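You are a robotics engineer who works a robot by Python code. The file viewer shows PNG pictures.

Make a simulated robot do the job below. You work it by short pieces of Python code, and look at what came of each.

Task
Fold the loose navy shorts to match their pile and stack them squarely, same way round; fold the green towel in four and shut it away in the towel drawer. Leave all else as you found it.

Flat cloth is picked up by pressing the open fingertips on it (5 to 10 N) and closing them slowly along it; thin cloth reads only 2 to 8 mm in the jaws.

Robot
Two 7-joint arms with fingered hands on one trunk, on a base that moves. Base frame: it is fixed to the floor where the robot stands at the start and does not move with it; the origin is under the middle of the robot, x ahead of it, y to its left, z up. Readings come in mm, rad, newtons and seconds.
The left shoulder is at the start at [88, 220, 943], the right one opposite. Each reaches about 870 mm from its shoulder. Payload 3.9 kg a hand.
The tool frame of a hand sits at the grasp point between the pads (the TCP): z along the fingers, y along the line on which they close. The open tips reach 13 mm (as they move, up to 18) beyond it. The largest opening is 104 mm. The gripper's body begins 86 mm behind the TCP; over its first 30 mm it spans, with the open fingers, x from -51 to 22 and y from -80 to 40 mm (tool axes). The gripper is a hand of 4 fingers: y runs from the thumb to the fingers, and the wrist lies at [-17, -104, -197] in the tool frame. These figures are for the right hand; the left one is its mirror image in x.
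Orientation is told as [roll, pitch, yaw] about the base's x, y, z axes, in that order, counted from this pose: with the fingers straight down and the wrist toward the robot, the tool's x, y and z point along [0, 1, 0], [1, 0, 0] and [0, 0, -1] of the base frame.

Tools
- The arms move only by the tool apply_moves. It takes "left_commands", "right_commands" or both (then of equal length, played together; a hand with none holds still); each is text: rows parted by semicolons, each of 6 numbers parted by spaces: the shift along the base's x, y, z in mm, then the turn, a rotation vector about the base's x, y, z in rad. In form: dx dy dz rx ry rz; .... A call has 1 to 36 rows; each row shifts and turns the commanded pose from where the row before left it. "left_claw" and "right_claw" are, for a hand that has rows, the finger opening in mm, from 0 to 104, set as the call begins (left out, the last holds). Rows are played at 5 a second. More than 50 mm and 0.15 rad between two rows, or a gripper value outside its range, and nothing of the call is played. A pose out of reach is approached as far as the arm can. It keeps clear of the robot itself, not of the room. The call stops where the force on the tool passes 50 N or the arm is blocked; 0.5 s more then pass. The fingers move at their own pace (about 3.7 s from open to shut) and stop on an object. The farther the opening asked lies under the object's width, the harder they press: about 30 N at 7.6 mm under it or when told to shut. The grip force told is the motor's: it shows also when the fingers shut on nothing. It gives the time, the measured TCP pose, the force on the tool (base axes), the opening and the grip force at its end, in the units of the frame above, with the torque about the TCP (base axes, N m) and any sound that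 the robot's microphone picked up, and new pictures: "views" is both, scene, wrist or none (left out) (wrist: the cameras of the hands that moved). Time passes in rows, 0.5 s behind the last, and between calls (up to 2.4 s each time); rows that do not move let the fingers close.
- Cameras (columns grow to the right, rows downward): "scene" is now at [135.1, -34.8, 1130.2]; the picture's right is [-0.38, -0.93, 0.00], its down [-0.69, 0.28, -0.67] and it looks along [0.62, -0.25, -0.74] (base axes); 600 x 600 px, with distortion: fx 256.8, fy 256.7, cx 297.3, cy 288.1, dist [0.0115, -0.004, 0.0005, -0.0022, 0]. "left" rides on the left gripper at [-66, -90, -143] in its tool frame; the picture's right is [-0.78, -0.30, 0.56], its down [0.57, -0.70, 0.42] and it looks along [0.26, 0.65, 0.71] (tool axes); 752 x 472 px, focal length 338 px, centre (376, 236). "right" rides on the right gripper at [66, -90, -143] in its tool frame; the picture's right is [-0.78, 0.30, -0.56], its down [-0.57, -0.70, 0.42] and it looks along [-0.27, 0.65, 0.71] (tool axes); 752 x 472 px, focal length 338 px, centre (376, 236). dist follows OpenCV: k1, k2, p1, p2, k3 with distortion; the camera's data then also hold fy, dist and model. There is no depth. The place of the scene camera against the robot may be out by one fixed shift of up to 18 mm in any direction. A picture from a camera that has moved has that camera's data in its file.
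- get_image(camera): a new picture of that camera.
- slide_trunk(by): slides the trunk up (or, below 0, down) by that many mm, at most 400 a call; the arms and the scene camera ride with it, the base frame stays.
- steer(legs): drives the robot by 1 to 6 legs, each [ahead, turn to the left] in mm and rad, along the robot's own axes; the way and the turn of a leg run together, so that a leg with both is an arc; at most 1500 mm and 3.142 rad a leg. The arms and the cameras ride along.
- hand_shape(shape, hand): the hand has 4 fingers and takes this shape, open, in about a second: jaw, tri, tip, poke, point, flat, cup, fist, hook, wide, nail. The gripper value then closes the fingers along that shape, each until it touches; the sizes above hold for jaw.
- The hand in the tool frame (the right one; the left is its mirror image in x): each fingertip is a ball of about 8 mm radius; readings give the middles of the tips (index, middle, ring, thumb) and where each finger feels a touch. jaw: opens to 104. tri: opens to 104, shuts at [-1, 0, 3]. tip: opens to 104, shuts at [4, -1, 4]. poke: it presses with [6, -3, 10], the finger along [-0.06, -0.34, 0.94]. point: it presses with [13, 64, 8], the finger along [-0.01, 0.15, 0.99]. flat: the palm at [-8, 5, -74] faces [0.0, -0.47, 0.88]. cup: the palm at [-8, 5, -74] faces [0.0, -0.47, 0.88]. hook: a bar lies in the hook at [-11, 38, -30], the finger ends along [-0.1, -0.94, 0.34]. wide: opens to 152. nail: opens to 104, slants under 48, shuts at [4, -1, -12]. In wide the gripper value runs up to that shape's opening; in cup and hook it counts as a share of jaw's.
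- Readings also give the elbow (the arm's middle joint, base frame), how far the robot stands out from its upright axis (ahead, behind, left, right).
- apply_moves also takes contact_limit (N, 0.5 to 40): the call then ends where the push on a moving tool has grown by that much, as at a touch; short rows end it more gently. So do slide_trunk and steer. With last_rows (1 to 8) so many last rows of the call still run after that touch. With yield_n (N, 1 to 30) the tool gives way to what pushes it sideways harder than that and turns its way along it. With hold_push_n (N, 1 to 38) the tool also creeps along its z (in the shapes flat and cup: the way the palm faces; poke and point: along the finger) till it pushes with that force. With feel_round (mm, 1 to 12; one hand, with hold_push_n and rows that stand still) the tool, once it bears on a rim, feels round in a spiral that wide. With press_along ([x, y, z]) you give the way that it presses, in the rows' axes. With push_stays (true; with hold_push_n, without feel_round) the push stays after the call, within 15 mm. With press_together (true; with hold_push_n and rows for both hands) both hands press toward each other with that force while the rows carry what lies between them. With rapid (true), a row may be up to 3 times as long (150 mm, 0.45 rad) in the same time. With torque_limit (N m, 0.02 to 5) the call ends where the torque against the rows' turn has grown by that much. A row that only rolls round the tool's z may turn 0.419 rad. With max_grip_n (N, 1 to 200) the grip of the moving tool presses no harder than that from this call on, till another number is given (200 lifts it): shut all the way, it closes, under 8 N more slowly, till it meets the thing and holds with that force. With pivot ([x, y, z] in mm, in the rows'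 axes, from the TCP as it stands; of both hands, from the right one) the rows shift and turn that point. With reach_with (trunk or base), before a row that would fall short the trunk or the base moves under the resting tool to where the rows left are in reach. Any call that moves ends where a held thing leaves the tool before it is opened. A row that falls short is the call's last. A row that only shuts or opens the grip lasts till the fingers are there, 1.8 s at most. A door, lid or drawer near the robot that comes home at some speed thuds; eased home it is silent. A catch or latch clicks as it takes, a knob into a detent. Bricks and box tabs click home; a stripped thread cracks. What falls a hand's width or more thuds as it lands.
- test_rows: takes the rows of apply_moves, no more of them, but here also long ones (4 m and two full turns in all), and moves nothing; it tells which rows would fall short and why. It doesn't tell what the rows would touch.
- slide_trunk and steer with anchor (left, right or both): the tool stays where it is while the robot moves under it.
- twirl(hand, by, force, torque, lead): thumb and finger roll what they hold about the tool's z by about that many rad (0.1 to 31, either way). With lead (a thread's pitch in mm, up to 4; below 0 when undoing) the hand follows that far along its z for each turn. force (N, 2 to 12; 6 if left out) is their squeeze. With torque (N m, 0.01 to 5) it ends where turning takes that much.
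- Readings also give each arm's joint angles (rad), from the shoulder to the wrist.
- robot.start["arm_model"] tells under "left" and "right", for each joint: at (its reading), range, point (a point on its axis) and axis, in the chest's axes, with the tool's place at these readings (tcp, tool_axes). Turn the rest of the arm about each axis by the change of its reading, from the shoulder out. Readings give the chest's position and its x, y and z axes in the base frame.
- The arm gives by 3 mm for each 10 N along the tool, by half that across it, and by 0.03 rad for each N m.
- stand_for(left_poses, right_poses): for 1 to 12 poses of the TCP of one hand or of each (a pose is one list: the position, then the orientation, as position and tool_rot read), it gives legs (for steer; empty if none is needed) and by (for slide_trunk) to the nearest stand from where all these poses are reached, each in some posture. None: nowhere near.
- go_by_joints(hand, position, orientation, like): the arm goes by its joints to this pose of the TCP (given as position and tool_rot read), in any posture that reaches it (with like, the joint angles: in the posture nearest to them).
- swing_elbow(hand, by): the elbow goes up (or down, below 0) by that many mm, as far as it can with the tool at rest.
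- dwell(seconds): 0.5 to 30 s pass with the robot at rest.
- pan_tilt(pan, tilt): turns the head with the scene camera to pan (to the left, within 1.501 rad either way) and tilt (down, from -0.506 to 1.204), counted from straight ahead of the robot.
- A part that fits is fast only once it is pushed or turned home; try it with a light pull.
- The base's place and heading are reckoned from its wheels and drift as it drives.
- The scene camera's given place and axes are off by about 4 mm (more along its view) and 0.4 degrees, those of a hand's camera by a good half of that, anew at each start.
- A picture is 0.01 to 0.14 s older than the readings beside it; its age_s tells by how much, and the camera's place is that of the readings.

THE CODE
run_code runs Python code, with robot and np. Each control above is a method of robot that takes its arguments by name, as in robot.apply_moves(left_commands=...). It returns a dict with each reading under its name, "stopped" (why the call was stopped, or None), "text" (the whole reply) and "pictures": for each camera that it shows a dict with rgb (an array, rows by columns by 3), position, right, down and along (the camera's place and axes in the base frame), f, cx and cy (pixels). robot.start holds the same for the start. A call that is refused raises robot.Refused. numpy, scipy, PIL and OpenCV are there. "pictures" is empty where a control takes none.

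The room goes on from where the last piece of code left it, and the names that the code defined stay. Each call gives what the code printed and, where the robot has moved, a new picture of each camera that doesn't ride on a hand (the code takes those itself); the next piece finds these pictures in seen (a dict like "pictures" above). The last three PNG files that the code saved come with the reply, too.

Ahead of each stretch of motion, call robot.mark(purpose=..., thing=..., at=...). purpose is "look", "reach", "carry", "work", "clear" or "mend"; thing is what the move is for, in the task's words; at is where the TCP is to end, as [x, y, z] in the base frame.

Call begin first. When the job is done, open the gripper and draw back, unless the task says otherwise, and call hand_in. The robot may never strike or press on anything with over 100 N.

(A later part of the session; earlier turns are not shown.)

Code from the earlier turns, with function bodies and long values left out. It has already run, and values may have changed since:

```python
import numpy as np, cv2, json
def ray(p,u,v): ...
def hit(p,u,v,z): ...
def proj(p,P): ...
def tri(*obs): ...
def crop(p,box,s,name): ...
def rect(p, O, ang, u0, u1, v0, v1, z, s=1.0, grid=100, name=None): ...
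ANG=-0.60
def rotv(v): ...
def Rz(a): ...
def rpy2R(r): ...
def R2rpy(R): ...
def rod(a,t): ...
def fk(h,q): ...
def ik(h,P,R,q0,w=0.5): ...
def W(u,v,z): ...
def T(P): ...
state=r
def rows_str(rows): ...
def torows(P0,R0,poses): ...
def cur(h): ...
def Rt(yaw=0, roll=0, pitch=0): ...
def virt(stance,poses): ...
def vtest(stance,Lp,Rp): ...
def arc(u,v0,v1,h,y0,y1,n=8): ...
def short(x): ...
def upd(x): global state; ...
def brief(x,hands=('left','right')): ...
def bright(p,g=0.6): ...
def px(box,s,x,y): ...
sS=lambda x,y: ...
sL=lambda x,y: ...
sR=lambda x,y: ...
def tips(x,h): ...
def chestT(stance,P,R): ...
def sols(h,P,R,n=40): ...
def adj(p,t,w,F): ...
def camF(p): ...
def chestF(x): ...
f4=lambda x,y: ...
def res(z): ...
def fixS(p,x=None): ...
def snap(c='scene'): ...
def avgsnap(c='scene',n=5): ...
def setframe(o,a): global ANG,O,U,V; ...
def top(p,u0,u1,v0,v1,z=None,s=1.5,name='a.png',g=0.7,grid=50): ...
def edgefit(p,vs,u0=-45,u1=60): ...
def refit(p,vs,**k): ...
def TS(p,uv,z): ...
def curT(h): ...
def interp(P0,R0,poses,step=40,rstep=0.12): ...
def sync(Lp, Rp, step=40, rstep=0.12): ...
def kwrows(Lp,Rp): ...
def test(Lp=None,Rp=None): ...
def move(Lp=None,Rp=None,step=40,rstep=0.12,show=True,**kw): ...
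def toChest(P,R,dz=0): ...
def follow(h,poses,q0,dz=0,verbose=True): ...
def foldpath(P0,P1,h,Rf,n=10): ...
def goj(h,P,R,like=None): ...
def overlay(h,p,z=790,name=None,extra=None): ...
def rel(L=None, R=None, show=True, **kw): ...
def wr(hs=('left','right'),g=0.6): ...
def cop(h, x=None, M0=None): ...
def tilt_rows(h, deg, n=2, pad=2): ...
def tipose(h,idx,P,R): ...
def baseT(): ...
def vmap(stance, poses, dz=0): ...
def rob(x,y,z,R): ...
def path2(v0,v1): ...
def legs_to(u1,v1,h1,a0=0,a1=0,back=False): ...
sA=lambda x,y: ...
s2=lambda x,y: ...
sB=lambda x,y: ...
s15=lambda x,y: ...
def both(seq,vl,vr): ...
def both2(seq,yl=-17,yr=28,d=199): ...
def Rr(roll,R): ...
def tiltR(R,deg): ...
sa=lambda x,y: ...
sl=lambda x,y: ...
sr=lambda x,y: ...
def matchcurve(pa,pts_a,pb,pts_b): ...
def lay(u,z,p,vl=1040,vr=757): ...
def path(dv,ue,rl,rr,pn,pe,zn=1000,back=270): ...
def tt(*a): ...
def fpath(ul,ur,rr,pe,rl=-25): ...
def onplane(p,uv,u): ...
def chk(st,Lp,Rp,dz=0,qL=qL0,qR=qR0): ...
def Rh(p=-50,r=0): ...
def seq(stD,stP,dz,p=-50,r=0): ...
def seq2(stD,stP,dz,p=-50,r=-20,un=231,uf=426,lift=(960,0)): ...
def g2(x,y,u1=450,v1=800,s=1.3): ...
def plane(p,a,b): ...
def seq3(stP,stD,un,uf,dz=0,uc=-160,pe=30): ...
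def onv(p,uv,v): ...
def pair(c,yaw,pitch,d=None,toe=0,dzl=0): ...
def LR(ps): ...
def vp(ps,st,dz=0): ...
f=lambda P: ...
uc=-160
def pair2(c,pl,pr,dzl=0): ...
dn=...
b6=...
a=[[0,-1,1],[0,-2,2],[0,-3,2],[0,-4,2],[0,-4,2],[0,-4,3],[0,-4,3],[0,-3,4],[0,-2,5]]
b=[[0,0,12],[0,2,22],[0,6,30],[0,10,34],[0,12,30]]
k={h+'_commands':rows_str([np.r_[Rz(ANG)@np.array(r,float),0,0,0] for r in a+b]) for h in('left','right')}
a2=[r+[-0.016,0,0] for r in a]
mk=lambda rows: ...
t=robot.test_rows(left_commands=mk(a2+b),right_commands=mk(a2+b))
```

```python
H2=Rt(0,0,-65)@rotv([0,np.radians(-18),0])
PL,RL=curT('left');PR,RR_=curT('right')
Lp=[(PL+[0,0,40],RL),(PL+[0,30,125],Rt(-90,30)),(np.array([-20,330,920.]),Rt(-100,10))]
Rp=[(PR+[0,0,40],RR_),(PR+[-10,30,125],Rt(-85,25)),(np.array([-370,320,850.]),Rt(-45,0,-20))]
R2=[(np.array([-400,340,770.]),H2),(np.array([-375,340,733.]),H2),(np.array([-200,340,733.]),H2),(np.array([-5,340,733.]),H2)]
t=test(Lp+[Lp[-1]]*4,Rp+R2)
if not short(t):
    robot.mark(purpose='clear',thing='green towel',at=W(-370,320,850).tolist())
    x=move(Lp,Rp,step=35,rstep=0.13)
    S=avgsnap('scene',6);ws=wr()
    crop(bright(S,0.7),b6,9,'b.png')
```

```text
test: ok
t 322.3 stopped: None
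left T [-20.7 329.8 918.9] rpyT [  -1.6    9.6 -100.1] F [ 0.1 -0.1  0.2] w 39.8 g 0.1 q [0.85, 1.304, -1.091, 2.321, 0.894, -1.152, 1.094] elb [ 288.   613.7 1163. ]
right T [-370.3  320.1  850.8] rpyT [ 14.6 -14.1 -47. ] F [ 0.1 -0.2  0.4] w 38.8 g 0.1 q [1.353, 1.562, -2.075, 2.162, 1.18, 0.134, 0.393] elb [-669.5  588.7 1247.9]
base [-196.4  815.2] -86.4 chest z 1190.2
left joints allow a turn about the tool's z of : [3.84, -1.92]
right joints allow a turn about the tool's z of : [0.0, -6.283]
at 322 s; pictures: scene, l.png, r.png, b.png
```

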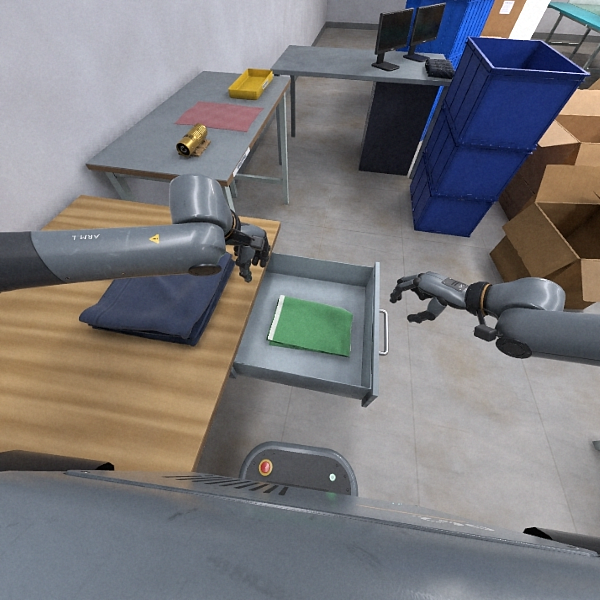

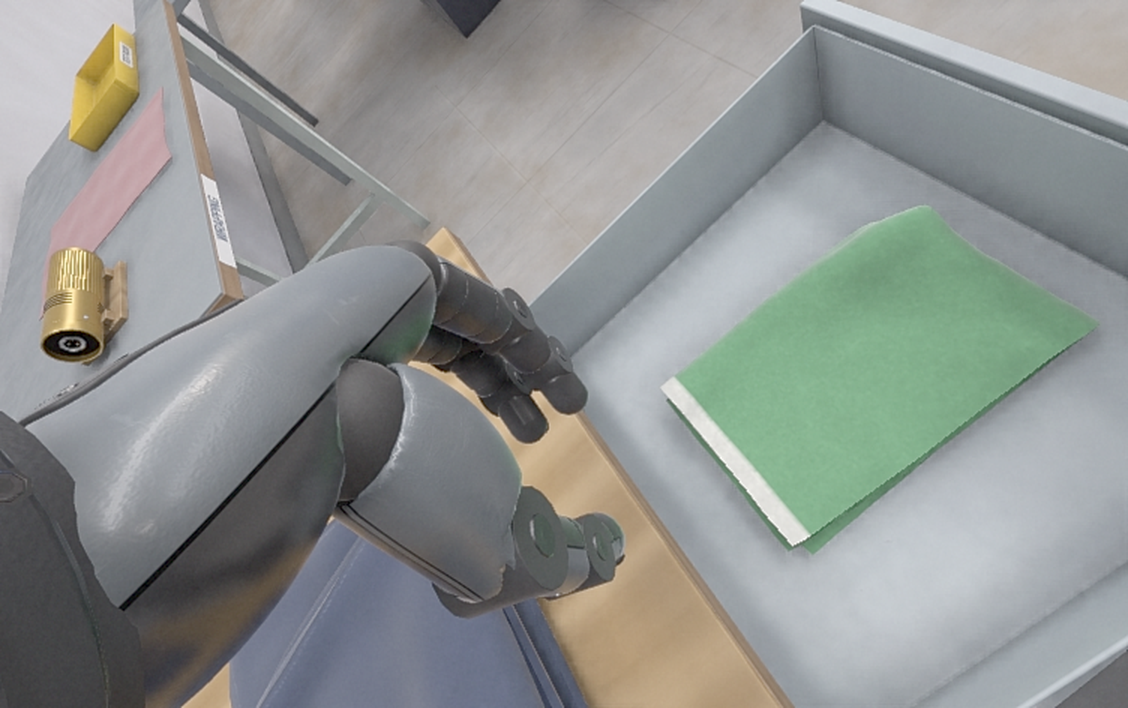

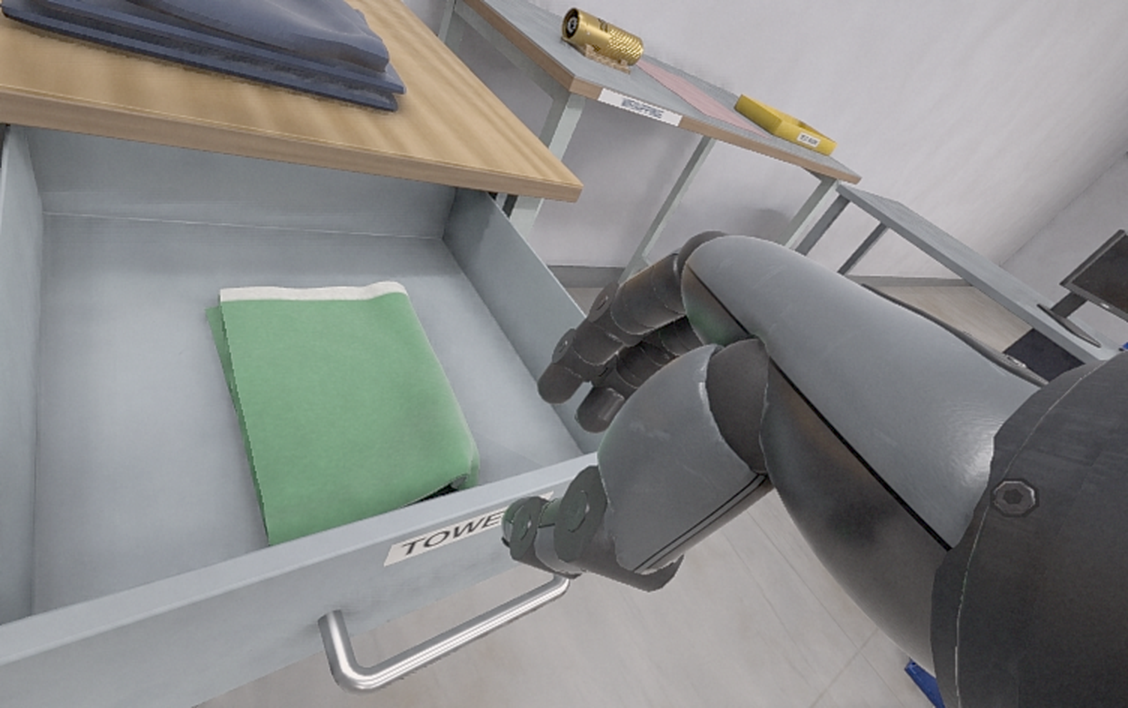

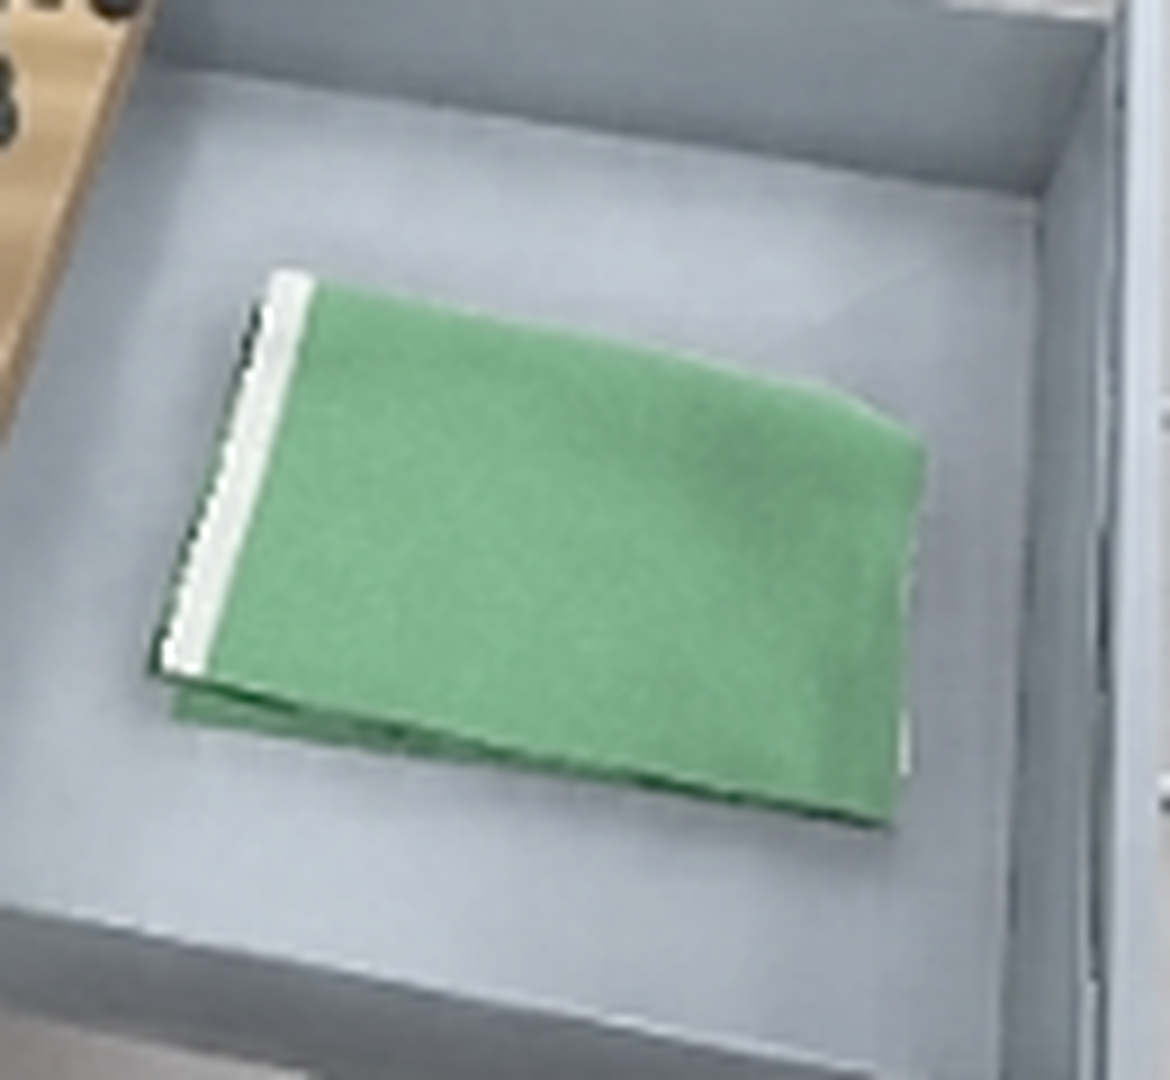

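```python
print('front face',TS(ws['right'],s15(331,618),684),TS(S,(378,263),760))
R2=[(np.array([-400,338,772.]),H2),(np.array([-372,340,733.]),H2)]
R3=[(np.array([-200,340,733.]),H2),(np.array([-45,340,733.]),H2),(np.array([0,340,733.]),H2),(np.array([-90,360,760.]),H2)]
t=test(None,R2+R3)
if not short(t):
    robot.mark(purpose='reach',thing='towel drawer',at=W(-352,340,733).tolist())
    x=move(None,R2,step=30,rstep=0.14,right_claw=0)
    ws=wr(('right',));S=avgsnap('scene',2)
    print([T(t) for t in tips(state,'right')])
```

```text
front face [-338.8  366.   684. ] [-343.4  108.   760. ]
test: ok
t 324.8 stopped: None
right T [-371.7  339.8  732.9] rpyT [-18.1 -64.9   0.1] F [ 0.2 -0.2  0.4] w 0.0 g 2.4 q [0.705, 0.82, -2.042, 0.979, 0.878, 1.627, 0.094] elb [-581.6  547.  1031.9]
base [-196.4  815.2] -86.4 chest z 1192.0
right joints allow a turn about the tool's z of : [5.061, -6.283]
[array([-364.5,  345.3,  734.1]), array([-370.3,  327.8,  736.4]), array([-433.5,  328.8,  754.7]), array([-373.4,  339.9,  726. ])]
at 325 s; pictures: scene, r.png
```

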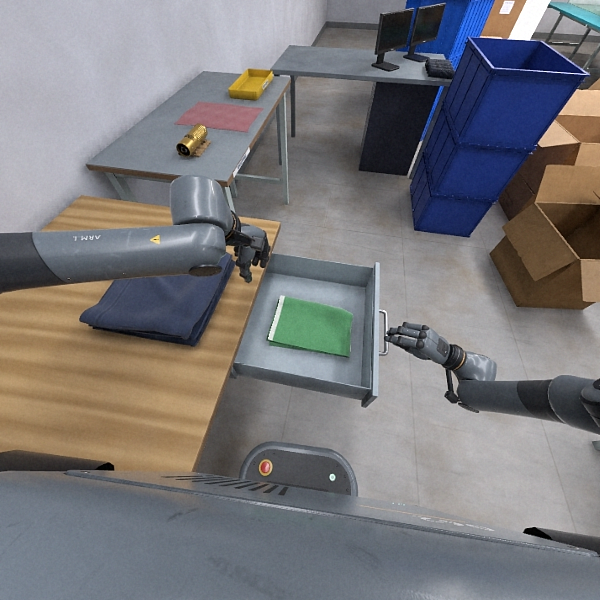

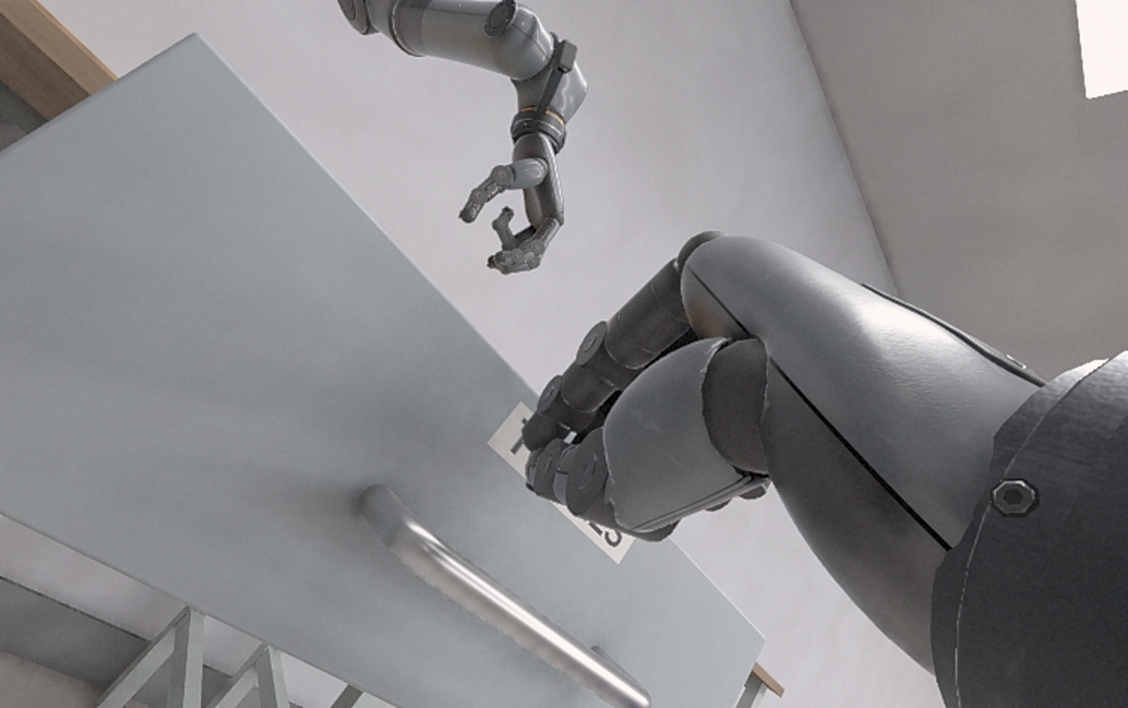

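```python
robot.mark(purpose='work',thing='towel drawer',at=W(-15,340,733).tolist())
steps=[7,7,7,10,14,18]+[20]*11+[16,12,8]
print(sum(steps))
rows=[[s,0,0] for s in steps]
t=robot.test_rows(right_commands=mk(rows+[[5,0,0]]*11));print(short(t))
if not short(t):
    x=rel(None,rows)
    if not x['stopped']:
        x=rel(None,[[4,0,0]]*14,contact_limit=8)
    ws=wr(('right',));S=avgsnap('scene',3)
    crop(bright(S,0.8),(205,230,345,400),6,'b.png')
```

```text
319
{}
t 329.3 stopped: None
right T [-54.4 338.3 732.6] rpyT [-18.  -64.7  -0. ] F [-3.1 -0.7  0.6] w 0.0 g 2.7 q [0.796, 0.363, -1.88, 1.093, 1.061, 1.096, -0.161] elb [-454.   513.1  993. ]
base [-196.4  815.2] -86.4 chest z 1190.6
right_touch : [[8.2, 1.1, 8.8], None, None, None]
right joints allow a turn about the tool's z of : [2.094, -6.283]
t 332.4 stopped: stopped in row 13 (right hand): the force on the tool changed by as much as was asked; the commanded pose now lies on the row's line, as far along as the tool got
right T [-12.4 337.9 732.8] rpyT [-17.9 -64.7   0. ] F [-4.3 -0.5  0.5] w 0.0 g 2.4 q [0.798, 0.241, -1.869, 0.986, 1.087, 1.066, -0.154] elb [-418.5  516.6  985.9]
base [-196.4  815.2] -86.4 chest z 1191.0
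right_touch : [[9.6, 0.6, 8.4], None, None, None]
right joints allow a turn about the tool's z of : [2.094, -6.283]
heard : thud
stopped in row 13 (right hand) : the force on the tool changed by as much as was asked; the commanded pose now lies on the row's line, as far along as the tool got
at 332 s; pictures: scene, r.png, b.png
```

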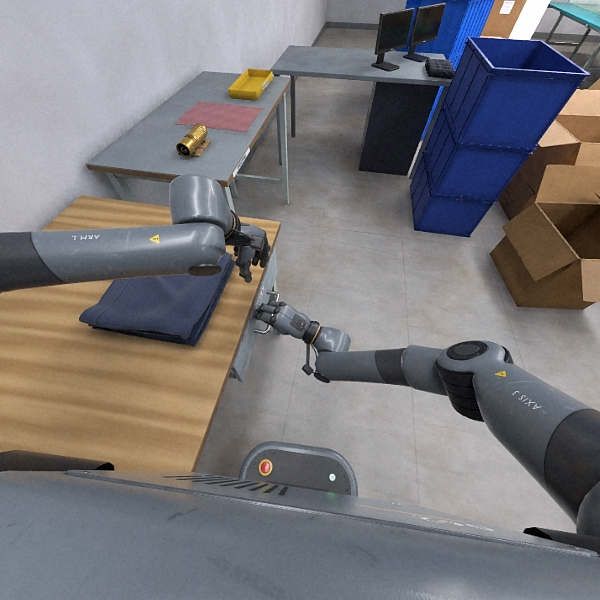

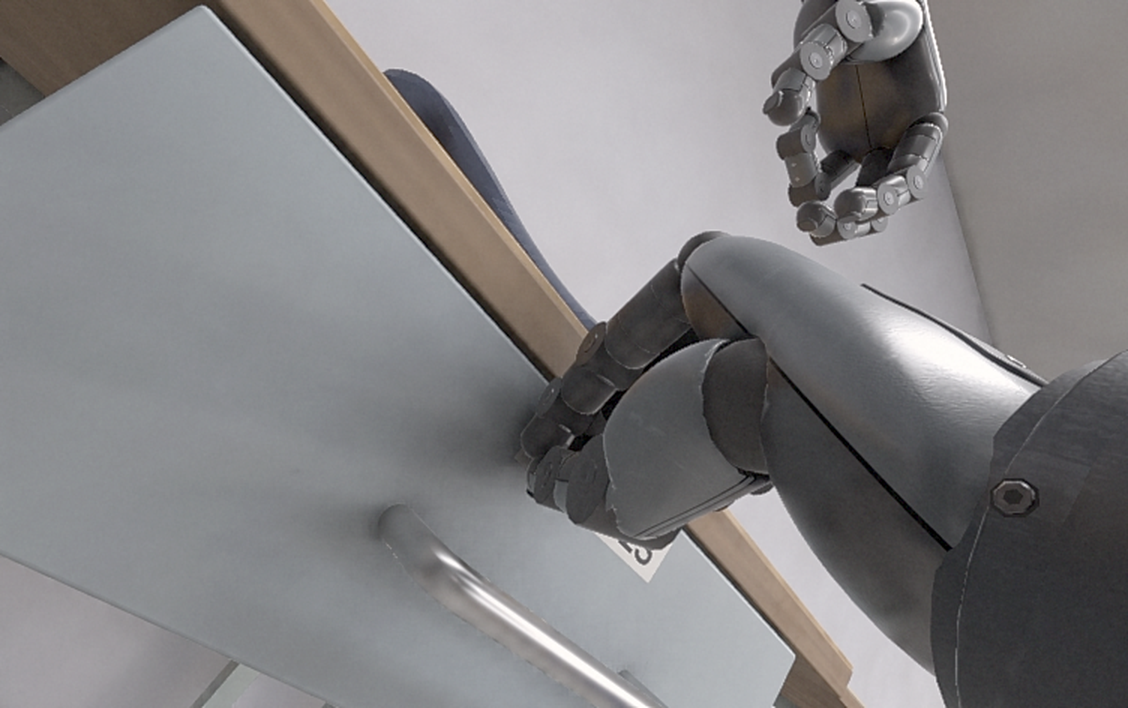

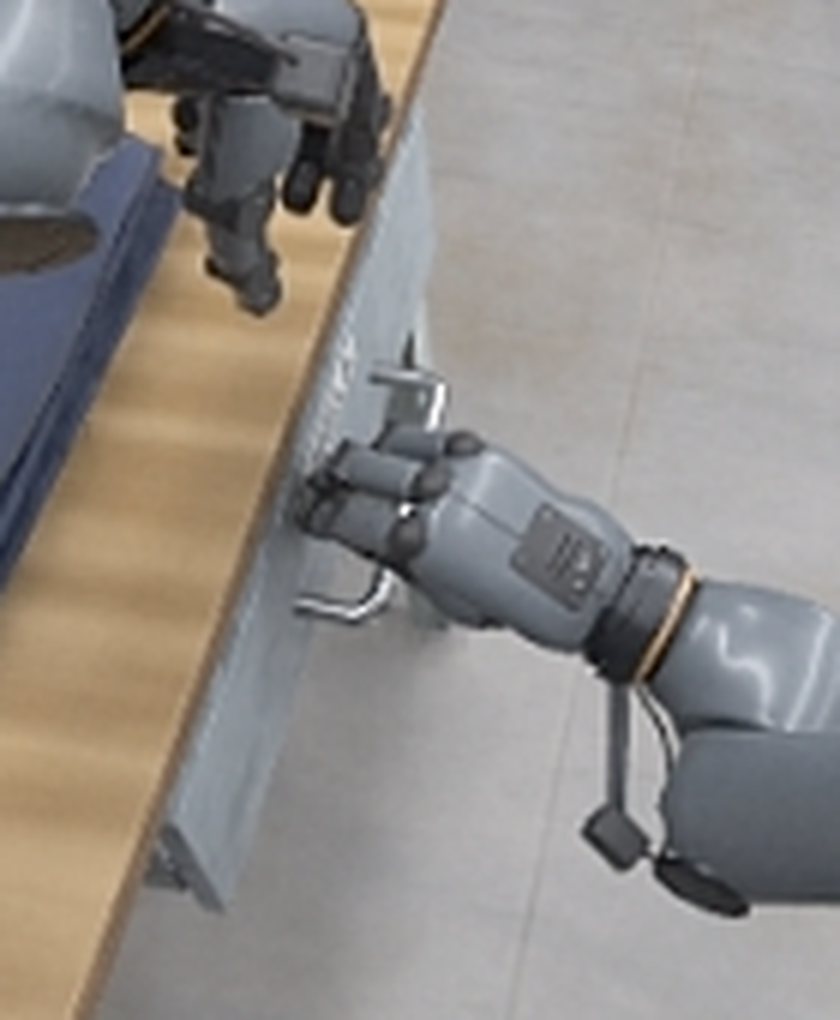

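```python
wp=[(np.array([-70,342,750.]),H2),(np.array([-230,365,850.]),Rt(0,0,-45)@rotv([0,np.radians(-18),0]))]
t=test(None,wp)
if not short(t):
    robot.mark(purpose='clear',thing='towel drawer',at=W(-230,365,850).tolist())
    x=move(None,wp,step=30,right_claw=50)
    S=avgsnap('scene',5);ws=wr()
    crop(bright(S,0.8),(60,190,340,410),4,'b.png')
    print('front corner',TS(S,px((205,230,345,400),6,174,822),760))
```

```text
test: ok
t 334.8 stopped: None
right T [-228.6  366.6  849.9] rpyT [-18.2 -45.1   0. ] F [ 0.1 -0.6  0.5] w 50.0 g 0.1 q [1.03, 1.258, -1.916, 2.07, 1.002, 0.663, -0.272] elb [-644.  543. 1165.]
base [-196.4  815.2] -86.5 chest z 1191.1
right joints allow a turn about the tool's z of : [1.571, -2.967]
front corner [ -3.6 498.7 760. ]
at 335 s; pictures: scene, l.png, r.png, b.png
```

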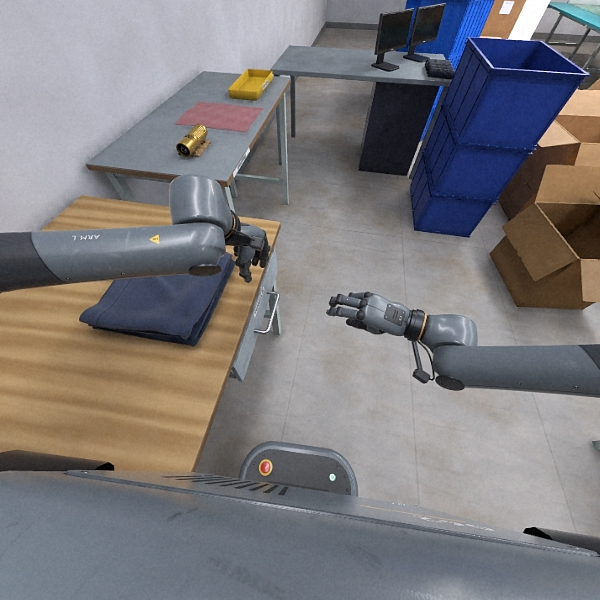

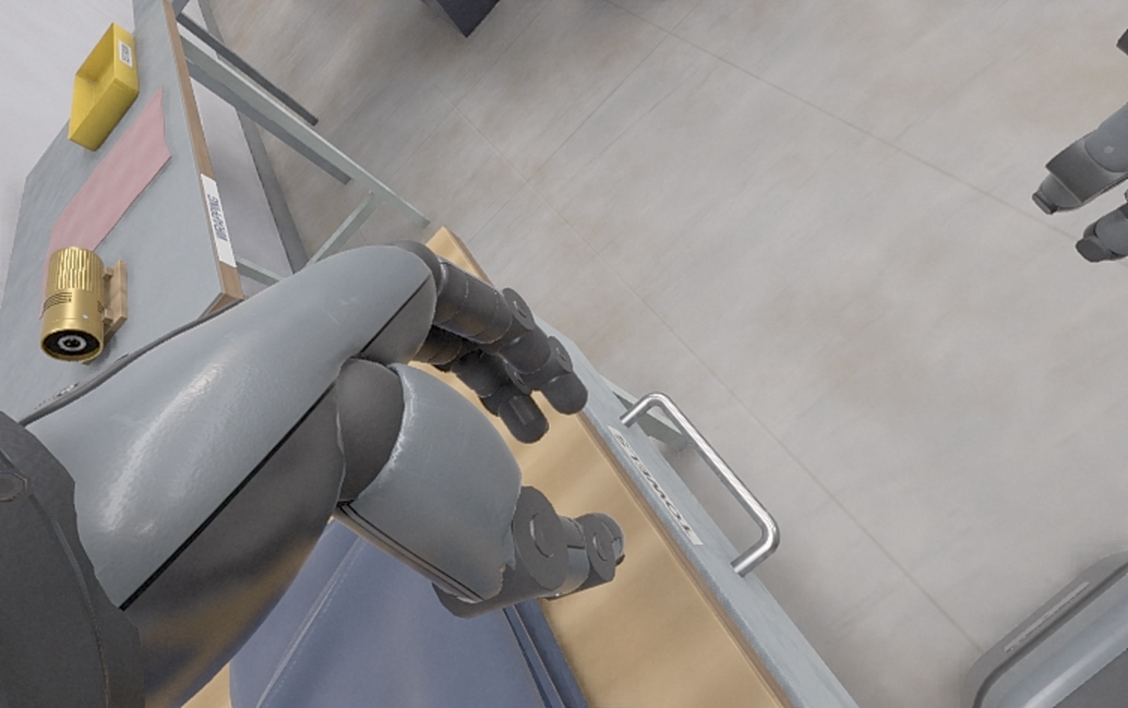

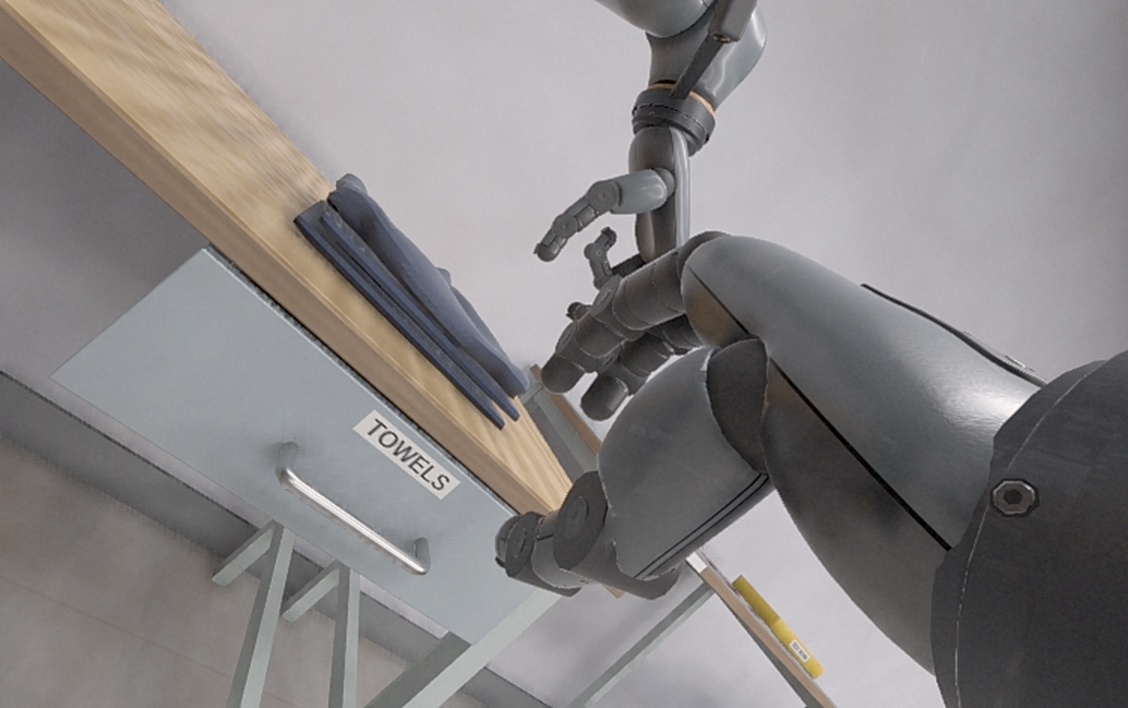

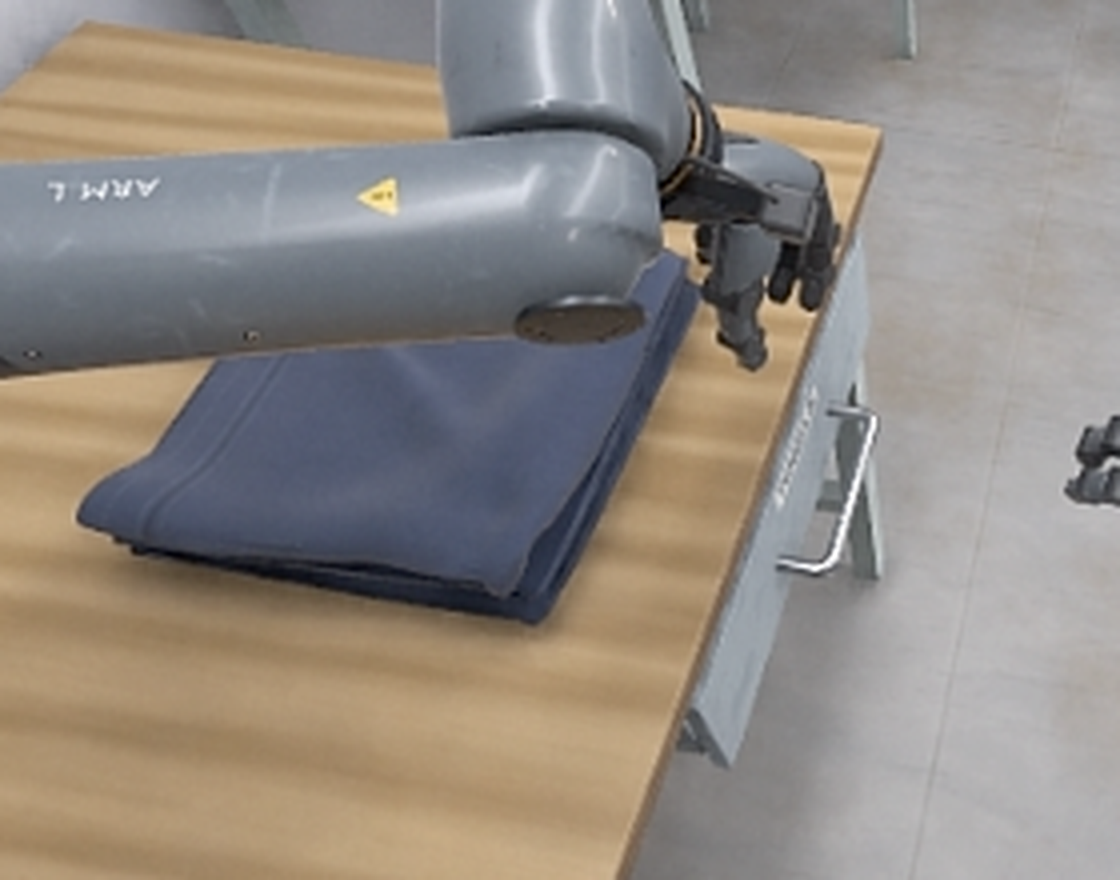

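```python
wp=[(np.array([-70,310,1010.]),Rt(-100,-5))]
t=test(wp,None)
if not short(t):
    robot.mark(purpose='clear',thing='navy shorts',at=W(-70,310,1010).tolist())
    x=move(wp,None,step=35,left_claw=55)
S=avgsnap('scene',5)
crop(bright(S,0.8),(50,190,330,410),4,'b.png')
```

```text
test: ok
t 336.1 stopped: None
left T [ -70.7  309.9 1010.9] rpyT [  0.7  -4.7 -99.8] F [-0.3 -0.3 -0.1] w 52.9 g 0.0 q [0.948, 1.232, -1.021, 2.424, 0.726, -1.288, 1.241] elb [ 274.1  589.1 1168.2]
base [-196.4  815.2] -86.5 chest z 1191.1
left joints allow a turn about the tool's z of : [4.189, -1.745]
at 336 s; pictures: scene, b.png
```

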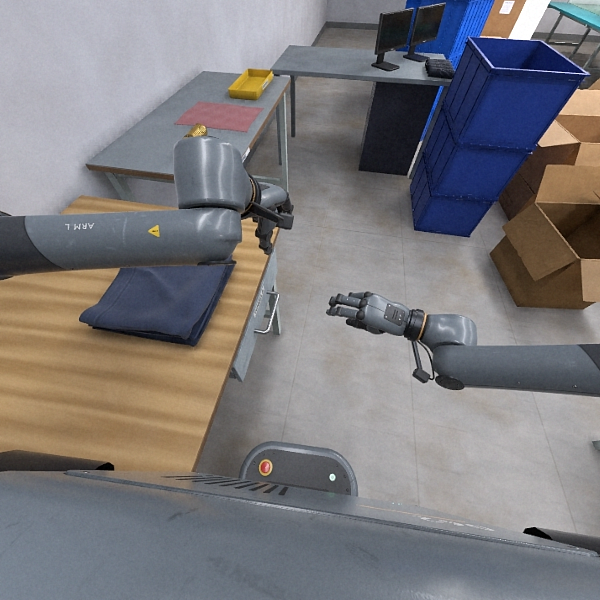

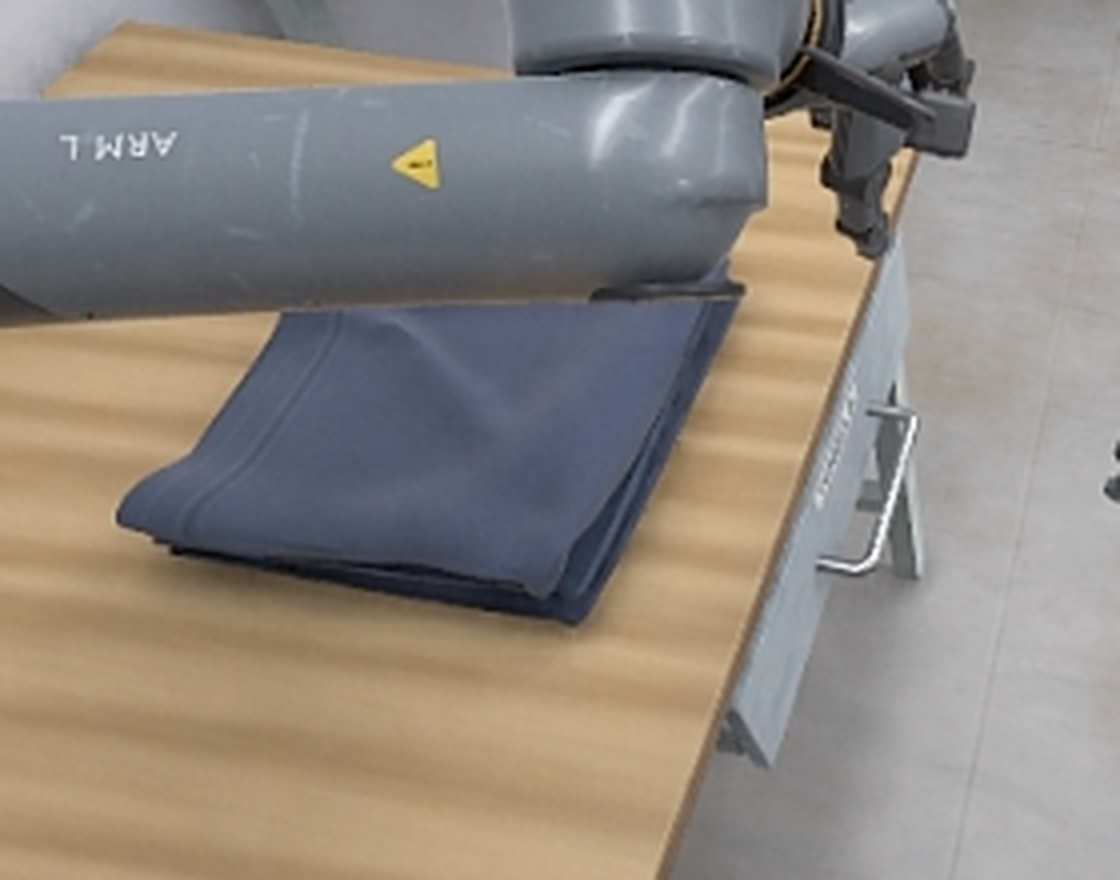

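Request:
hand_in()

```text
Handed in.
```

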